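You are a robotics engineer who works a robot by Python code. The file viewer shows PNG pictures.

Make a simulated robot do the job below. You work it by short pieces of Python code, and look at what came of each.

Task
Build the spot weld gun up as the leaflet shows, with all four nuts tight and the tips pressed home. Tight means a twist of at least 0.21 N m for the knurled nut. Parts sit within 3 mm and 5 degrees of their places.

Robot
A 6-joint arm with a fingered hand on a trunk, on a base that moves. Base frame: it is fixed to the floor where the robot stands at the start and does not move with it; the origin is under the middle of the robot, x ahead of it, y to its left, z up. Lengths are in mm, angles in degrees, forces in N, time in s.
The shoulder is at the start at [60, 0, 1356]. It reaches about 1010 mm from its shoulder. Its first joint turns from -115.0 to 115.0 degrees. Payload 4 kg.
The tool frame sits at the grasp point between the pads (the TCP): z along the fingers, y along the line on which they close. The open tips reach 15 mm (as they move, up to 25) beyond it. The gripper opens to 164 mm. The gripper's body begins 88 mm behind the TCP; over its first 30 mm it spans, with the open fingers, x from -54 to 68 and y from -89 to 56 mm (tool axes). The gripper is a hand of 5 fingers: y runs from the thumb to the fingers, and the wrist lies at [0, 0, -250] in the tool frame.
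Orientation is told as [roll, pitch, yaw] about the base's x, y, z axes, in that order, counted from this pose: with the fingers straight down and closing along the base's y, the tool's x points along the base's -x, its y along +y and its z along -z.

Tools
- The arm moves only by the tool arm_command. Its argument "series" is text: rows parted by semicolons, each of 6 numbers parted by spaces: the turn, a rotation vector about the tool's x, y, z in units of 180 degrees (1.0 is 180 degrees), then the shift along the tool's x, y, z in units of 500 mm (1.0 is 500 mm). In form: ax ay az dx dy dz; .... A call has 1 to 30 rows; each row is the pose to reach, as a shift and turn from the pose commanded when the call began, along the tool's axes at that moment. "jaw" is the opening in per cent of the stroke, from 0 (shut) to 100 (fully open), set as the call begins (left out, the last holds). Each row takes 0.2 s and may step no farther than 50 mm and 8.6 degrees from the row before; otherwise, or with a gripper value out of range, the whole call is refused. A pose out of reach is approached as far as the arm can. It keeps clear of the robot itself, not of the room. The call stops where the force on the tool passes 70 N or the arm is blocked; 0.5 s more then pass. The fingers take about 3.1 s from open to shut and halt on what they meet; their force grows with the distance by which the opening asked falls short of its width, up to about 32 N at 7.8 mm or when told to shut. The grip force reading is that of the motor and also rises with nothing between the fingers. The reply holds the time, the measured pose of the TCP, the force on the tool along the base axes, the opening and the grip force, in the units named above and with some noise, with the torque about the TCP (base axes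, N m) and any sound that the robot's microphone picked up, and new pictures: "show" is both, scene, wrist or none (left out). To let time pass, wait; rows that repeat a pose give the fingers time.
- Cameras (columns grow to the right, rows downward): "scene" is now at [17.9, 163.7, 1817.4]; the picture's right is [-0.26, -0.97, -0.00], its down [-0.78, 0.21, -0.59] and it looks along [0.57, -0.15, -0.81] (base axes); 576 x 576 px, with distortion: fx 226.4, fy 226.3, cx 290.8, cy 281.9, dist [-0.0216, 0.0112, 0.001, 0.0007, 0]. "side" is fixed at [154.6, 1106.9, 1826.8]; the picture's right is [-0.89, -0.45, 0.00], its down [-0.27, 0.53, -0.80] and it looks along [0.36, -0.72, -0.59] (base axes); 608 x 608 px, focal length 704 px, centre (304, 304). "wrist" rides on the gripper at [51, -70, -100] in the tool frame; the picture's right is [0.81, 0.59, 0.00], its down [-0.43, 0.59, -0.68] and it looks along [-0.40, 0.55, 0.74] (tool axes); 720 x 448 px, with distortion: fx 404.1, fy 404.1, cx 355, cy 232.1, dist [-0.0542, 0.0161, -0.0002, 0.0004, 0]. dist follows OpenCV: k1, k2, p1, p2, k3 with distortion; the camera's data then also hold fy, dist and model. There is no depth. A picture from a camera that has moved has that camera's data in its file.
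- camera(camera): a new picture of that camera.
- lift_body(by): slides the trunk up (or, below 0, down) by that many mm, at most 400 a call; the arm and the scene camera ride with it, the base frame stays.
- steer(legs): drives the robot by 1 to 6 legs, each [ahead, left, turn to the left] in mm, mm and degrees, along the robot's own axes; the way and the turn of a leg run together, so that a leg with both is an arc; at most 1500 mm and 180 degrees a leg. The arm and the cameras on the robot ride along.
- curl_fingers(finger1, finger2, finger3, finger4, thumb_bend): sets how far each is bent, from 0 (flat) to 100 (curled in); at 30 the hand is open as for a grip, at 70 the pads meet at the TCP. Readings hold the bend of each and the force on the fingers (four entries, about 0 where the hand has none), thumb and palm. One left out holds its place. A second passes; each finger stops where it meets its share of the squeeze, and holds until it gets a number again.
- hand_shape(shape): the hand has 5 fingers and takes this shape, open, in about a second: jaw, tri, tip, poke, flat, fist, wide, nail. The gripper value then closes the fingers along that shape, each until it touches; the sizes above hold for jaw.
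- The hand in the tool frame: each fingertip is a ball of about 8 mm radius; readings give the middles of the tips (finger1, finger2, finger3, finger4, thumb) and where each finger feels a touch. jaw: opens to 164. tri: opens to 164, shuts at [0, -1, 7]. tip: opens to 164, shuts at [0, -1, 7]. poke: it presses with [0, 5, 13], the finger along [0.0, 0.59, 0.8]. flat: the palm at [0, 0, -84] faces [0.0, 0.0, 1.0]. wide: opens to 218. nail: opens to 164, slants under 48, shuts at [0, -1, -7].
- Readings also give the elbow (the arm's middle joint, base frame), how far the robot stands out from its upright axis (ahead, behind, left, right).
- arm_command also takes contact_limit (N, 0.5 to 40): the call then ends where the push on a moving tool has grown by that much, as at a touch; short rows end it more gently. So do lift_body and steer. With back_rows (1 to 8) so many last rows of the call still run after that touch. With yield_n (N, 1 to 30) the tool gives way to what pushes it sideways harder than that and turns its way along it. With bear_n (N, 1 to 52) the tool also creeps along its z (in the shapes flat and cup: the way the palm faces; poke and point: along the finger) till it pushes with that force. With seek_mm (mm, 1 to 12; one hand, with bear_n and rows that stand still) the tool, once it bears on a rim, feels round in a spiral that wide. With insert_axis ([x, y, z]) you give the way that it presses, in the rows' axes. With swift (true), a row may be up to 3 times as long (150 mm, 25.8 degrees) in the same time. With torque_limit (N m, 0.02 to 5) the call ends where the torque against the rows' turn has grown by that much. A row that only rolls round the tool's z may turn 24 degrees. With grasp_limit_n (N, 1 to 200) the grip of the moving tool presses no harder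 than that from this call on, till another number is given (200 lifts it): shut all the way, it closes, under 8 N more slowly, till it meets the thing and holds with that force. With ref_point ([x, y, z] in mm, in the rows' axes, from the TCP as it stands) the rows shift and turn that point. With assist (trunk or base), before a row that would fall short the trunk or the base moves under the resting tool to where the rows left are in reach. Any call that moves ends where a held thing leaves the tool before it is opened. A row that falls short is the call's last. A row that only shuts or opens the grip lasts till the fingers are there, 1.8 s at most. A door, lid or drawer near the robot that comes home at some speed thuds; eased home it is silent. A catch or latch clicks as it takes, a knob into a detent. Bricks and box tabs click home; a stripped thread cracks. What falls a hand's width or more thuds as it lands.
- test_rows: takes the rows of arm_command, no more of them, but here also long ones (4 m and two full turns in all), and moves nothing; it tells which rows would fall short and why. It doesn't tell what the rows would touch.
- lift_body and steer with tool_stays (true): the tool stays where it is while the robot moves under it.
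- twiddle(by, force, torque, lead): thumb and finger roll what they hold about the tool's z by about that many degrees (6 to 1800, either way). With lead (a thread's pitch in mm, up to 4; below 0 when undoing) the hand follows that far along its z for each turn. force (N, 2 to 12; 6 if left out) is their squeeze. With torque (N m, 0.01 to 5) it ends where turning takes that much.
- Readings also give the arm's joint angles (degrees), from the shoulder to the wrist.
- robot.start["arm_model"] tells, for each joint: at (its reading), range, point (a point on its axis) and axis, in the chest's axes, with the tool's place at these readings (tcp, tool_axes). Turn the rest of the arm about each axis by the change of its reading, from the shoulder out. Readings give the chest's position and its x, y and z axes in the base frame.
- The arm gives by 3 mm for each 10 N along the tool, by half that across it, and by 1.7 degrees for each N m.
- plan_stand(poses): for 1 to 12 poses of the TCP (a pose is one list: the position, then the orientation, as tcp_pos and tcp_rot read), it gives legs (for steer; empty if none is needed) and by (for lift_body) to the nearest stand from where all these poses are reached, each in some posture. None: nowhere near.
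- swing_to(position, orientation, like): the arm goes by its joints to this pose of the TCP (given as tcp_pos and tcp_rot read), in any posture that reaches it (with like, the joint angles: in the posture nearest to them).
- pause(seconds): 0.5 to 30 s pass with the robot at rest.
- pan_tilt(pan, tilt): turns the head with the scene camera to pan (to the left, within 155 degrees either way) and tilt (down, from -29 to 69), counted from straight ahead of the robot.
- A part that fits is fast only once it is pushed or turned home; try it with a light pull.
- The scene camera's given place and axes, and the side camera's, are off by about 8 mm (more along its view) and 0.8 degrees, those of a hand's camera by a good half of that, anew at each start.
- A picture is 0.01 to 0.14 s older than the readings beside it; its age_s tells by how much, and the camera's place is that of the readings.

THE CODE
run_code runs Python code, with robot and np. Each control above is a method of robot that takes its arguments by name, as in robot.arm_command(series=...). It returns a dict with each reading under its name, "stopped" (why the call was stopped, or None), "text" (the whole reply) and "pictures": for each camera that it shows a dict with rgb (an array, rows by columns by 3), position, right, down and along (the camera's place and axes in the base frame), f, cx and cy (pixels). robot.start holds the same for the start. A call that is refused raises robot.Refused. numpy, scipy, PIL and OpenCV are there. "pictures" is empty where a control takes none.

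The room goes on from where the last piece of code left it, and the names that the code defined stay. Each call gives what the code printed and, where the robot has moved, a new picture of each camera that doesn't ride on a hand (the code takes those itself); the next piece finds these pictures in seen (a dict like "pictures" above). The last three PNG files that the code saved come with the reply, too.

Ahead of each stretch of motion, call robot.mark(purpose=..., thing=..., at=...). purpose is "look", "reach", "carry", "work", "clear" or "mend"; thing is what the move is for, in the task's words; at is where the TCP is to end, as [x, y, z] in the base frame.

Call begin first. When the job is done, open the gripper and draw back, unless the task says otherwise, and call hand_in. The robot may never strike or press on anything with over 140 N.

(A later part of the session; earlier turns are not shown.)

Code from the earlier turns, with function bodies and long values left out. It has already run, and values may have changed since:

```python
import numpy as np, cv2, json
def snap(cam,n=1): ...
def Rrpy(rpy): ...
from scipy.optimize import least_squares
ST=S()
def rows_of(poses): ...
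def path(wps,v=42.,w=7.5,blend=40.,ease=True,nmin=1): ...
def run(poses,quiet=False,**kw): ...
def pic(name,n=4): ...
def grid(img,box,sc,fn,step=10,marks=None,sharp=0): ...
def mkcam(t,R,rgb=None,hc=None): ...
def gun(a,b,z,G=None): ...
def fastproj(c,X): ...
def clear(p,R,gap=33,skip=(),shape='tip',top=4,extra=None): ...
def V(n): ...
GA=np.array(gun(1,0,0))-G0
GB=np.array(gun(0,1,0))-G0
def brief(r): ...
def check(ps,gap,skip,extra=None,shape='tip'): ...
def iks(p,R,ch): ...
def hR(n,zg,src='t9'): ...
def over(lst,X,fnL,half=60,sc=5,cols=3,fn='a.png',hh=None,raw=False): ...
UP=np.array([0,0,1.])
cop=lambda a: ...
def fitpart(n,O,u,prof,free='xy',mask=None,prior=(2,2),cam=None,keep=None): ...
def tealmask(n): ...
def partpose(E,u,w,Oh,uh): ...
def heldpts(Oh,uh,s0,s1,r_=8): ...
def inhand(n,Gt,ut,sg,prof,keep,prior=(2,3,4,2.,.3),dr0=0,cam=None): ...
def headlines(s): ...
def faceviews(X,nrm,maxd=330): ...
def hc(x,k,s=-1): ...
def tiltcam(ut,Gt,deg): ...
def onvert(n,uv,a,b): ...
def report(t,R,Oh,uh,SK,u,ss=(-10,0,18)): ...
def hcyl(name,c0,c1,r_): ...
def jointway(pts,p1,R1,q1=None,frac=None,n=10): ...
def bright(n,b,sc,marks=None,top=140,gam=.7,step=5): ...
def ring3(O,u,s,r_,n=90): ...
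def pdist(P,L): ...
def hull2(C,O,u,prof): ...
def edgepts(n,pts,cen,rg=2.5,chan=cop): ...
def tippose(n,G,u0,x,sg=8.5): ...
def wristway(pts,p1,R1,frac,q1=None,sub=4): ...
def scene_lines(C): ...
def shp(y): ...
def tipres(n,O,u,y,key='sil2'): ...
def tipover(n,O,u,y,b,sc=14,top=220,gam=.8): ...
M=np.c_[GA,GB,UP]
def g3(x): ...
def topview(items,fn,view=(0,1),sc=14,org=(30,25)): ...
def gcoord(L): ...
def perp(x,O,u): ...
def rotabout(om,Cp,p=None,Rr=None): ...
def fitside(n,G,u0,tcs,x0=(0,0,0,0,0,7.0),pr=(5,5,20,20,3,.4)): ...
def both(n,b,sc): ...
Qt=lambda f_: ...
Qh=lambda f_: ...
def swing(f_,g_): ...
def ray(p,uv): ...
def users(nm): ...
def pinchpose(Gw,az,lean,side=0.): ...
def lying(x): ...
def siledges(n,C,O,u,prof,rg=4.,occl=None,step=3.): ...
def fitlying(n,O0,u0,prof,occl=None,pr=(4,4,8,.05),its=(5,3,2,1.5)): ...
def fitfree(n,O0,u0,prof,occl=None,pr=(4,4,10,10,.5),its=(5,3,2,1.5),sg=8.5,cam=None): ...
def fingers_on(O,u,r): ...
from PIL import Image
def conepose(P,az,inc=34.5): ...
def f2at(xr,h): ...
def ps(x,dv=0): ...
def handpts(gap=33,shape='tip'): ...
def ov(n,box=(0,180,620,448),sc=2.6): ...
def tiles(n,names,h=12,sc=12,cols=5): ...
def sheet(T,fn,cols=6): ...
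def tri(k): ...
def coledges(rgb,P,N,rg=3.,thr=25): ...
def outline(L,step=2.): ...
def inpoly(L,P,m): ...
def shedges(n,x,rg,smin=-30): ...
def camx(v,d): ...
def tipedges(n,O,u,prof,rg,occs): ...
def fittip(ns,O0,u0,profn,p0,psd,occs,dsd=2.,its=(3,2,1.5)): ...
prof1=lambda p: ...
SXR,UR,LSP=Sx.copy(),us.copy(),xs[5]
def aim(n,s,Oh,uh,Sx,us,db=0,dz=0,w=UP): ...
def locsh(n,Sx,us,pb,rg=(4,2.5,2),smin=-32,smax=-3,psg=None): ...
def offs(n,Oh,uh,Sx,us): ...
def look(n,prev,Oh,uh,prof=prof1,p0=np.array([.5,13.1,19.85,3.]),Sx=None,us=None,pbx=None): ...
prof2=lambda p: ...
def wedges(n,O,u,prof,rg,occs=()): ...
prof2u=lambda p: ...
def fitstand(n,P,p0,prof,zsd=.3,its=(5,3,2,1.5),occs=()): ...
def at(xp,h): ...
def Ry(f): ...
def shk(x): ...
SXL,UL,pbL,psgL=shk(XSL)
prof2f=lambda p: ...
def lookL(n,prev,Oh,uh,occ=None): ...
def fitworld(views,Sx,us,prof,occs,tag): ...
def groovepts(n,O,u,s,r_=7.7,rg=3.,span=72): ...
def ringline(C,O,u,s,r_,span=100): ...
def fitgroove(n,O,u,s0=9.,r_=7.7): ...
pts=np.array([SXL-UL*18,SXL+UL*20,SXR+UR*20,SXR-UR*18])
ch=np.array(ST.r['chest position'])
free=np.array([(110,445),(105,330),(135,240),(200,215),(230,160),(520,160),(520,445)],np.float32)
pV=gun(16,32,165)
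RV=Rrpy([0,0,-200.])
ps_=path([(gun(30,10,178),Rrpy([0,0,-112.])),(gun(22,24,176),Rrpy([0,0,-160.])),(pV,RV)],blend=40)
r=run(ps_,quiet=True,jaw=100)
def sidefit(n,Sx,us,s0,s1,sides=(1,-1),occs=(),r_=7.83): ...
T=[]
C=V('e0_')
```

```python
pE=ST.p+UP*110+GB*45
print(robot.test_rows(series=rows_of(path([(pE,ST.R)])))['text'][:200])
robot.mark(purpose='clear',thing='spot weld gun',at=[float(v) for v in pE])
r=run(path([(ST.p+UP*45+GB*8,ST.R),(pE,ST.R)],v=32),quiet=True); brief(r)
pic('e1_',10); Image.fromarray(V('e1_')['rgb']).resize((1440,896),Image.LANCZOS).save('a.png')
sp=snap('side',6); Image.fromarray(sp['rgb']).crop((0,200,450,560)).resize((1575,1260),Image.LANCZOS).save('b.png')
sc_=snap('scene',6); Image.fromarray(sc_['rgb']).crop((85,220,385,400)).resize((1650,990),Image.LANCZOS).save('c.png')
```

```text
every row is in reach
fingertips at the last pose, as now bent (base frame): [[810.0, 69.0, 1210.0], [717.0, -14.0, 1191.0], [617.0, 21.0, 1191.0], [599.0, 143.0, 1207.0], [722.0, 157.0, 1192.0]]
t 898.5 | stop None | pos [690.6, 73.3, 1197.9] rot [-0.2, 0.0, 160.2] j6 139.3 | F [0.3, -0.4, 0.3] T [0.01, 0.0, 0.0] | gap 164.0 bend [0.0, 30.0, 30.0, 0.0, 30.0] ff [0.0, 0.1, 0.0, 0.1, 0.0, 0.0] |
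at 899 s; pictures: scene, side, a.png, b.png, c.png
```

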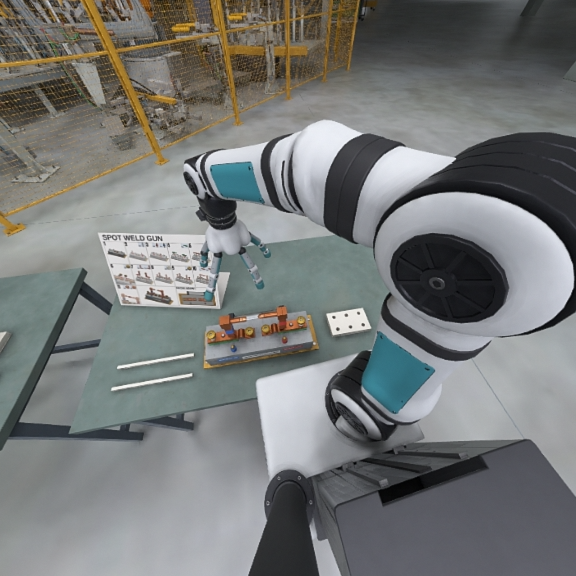

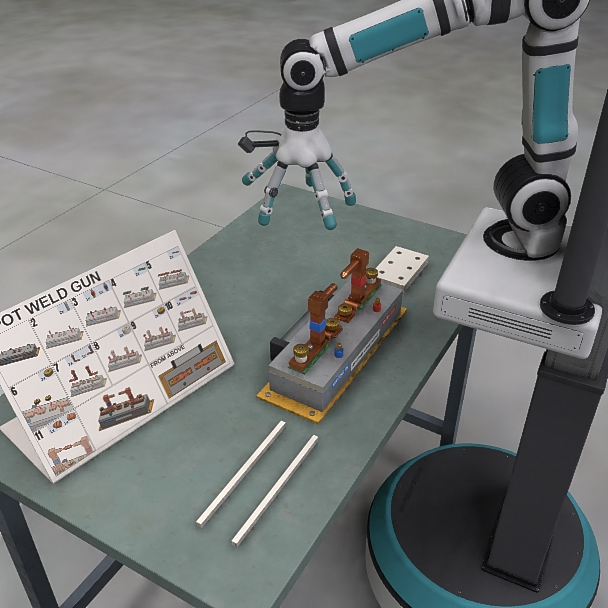

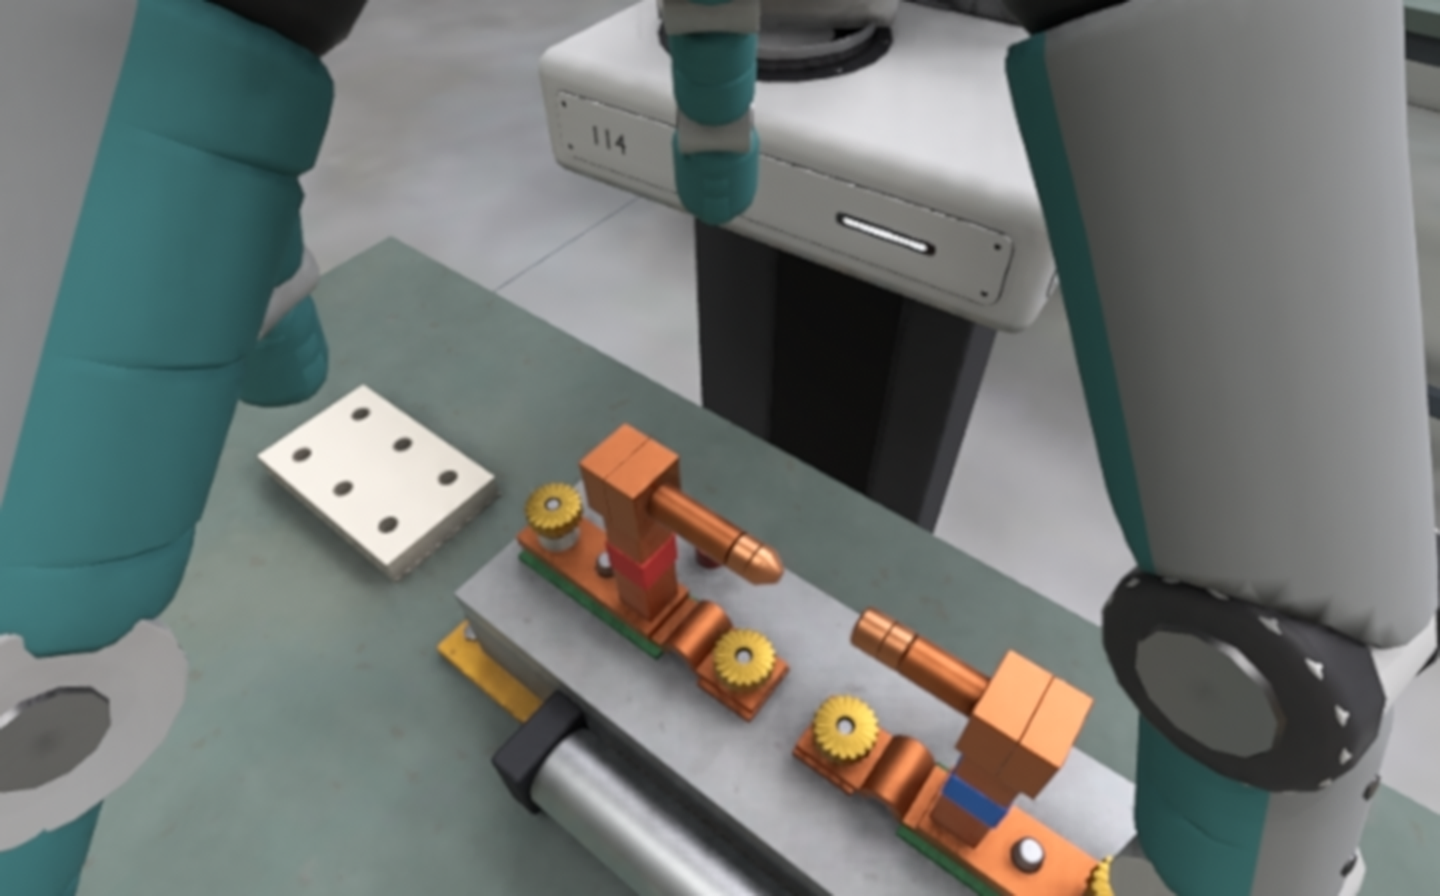

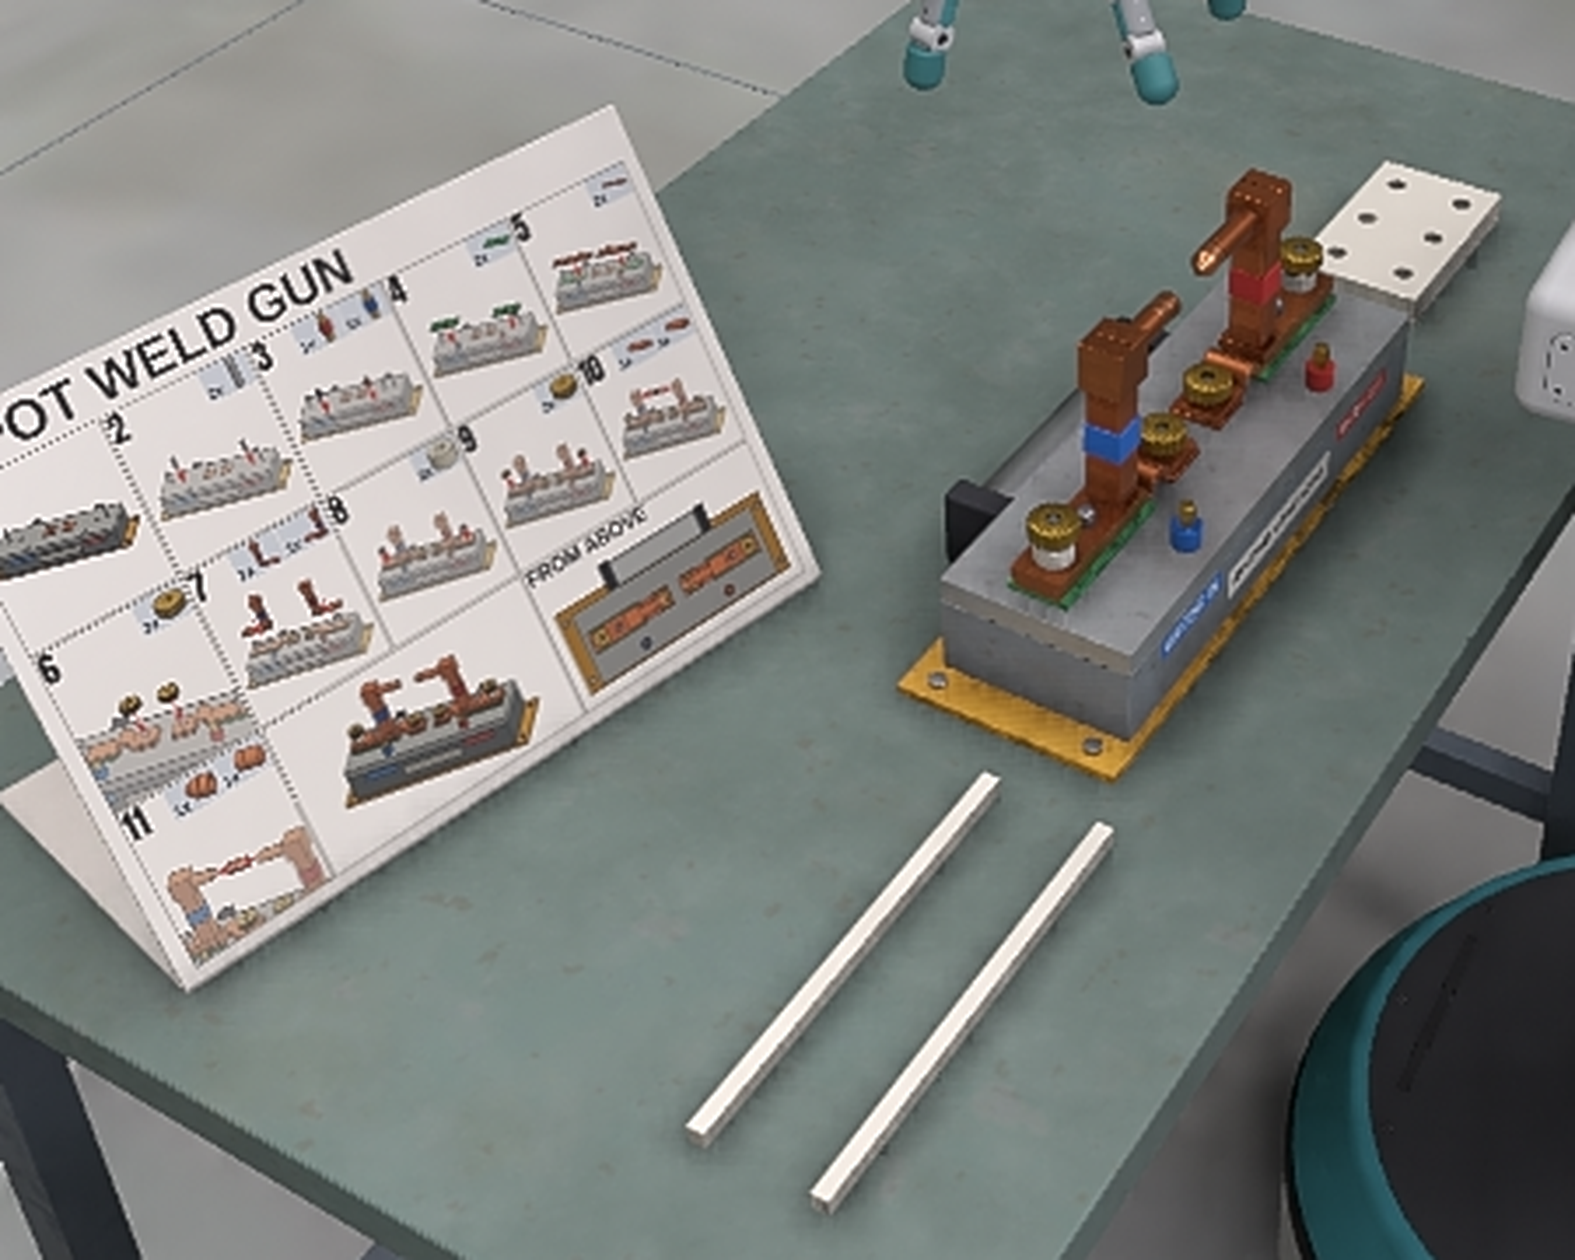

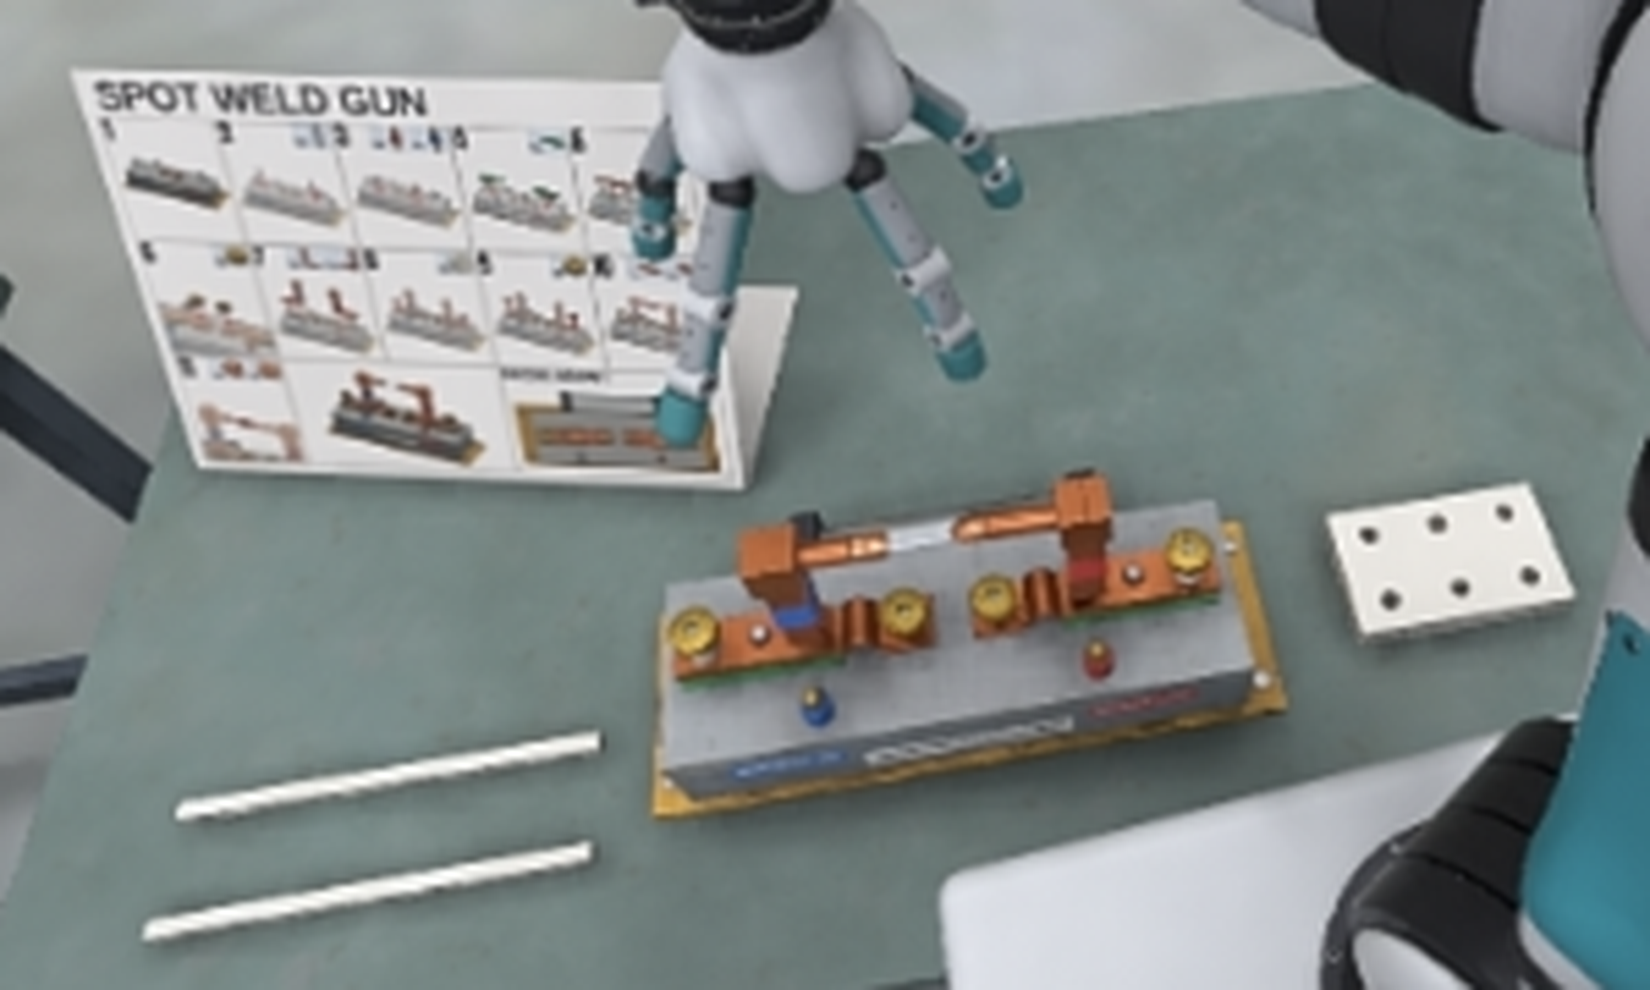

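Request:
hand_in()

```text
Handed in.
```

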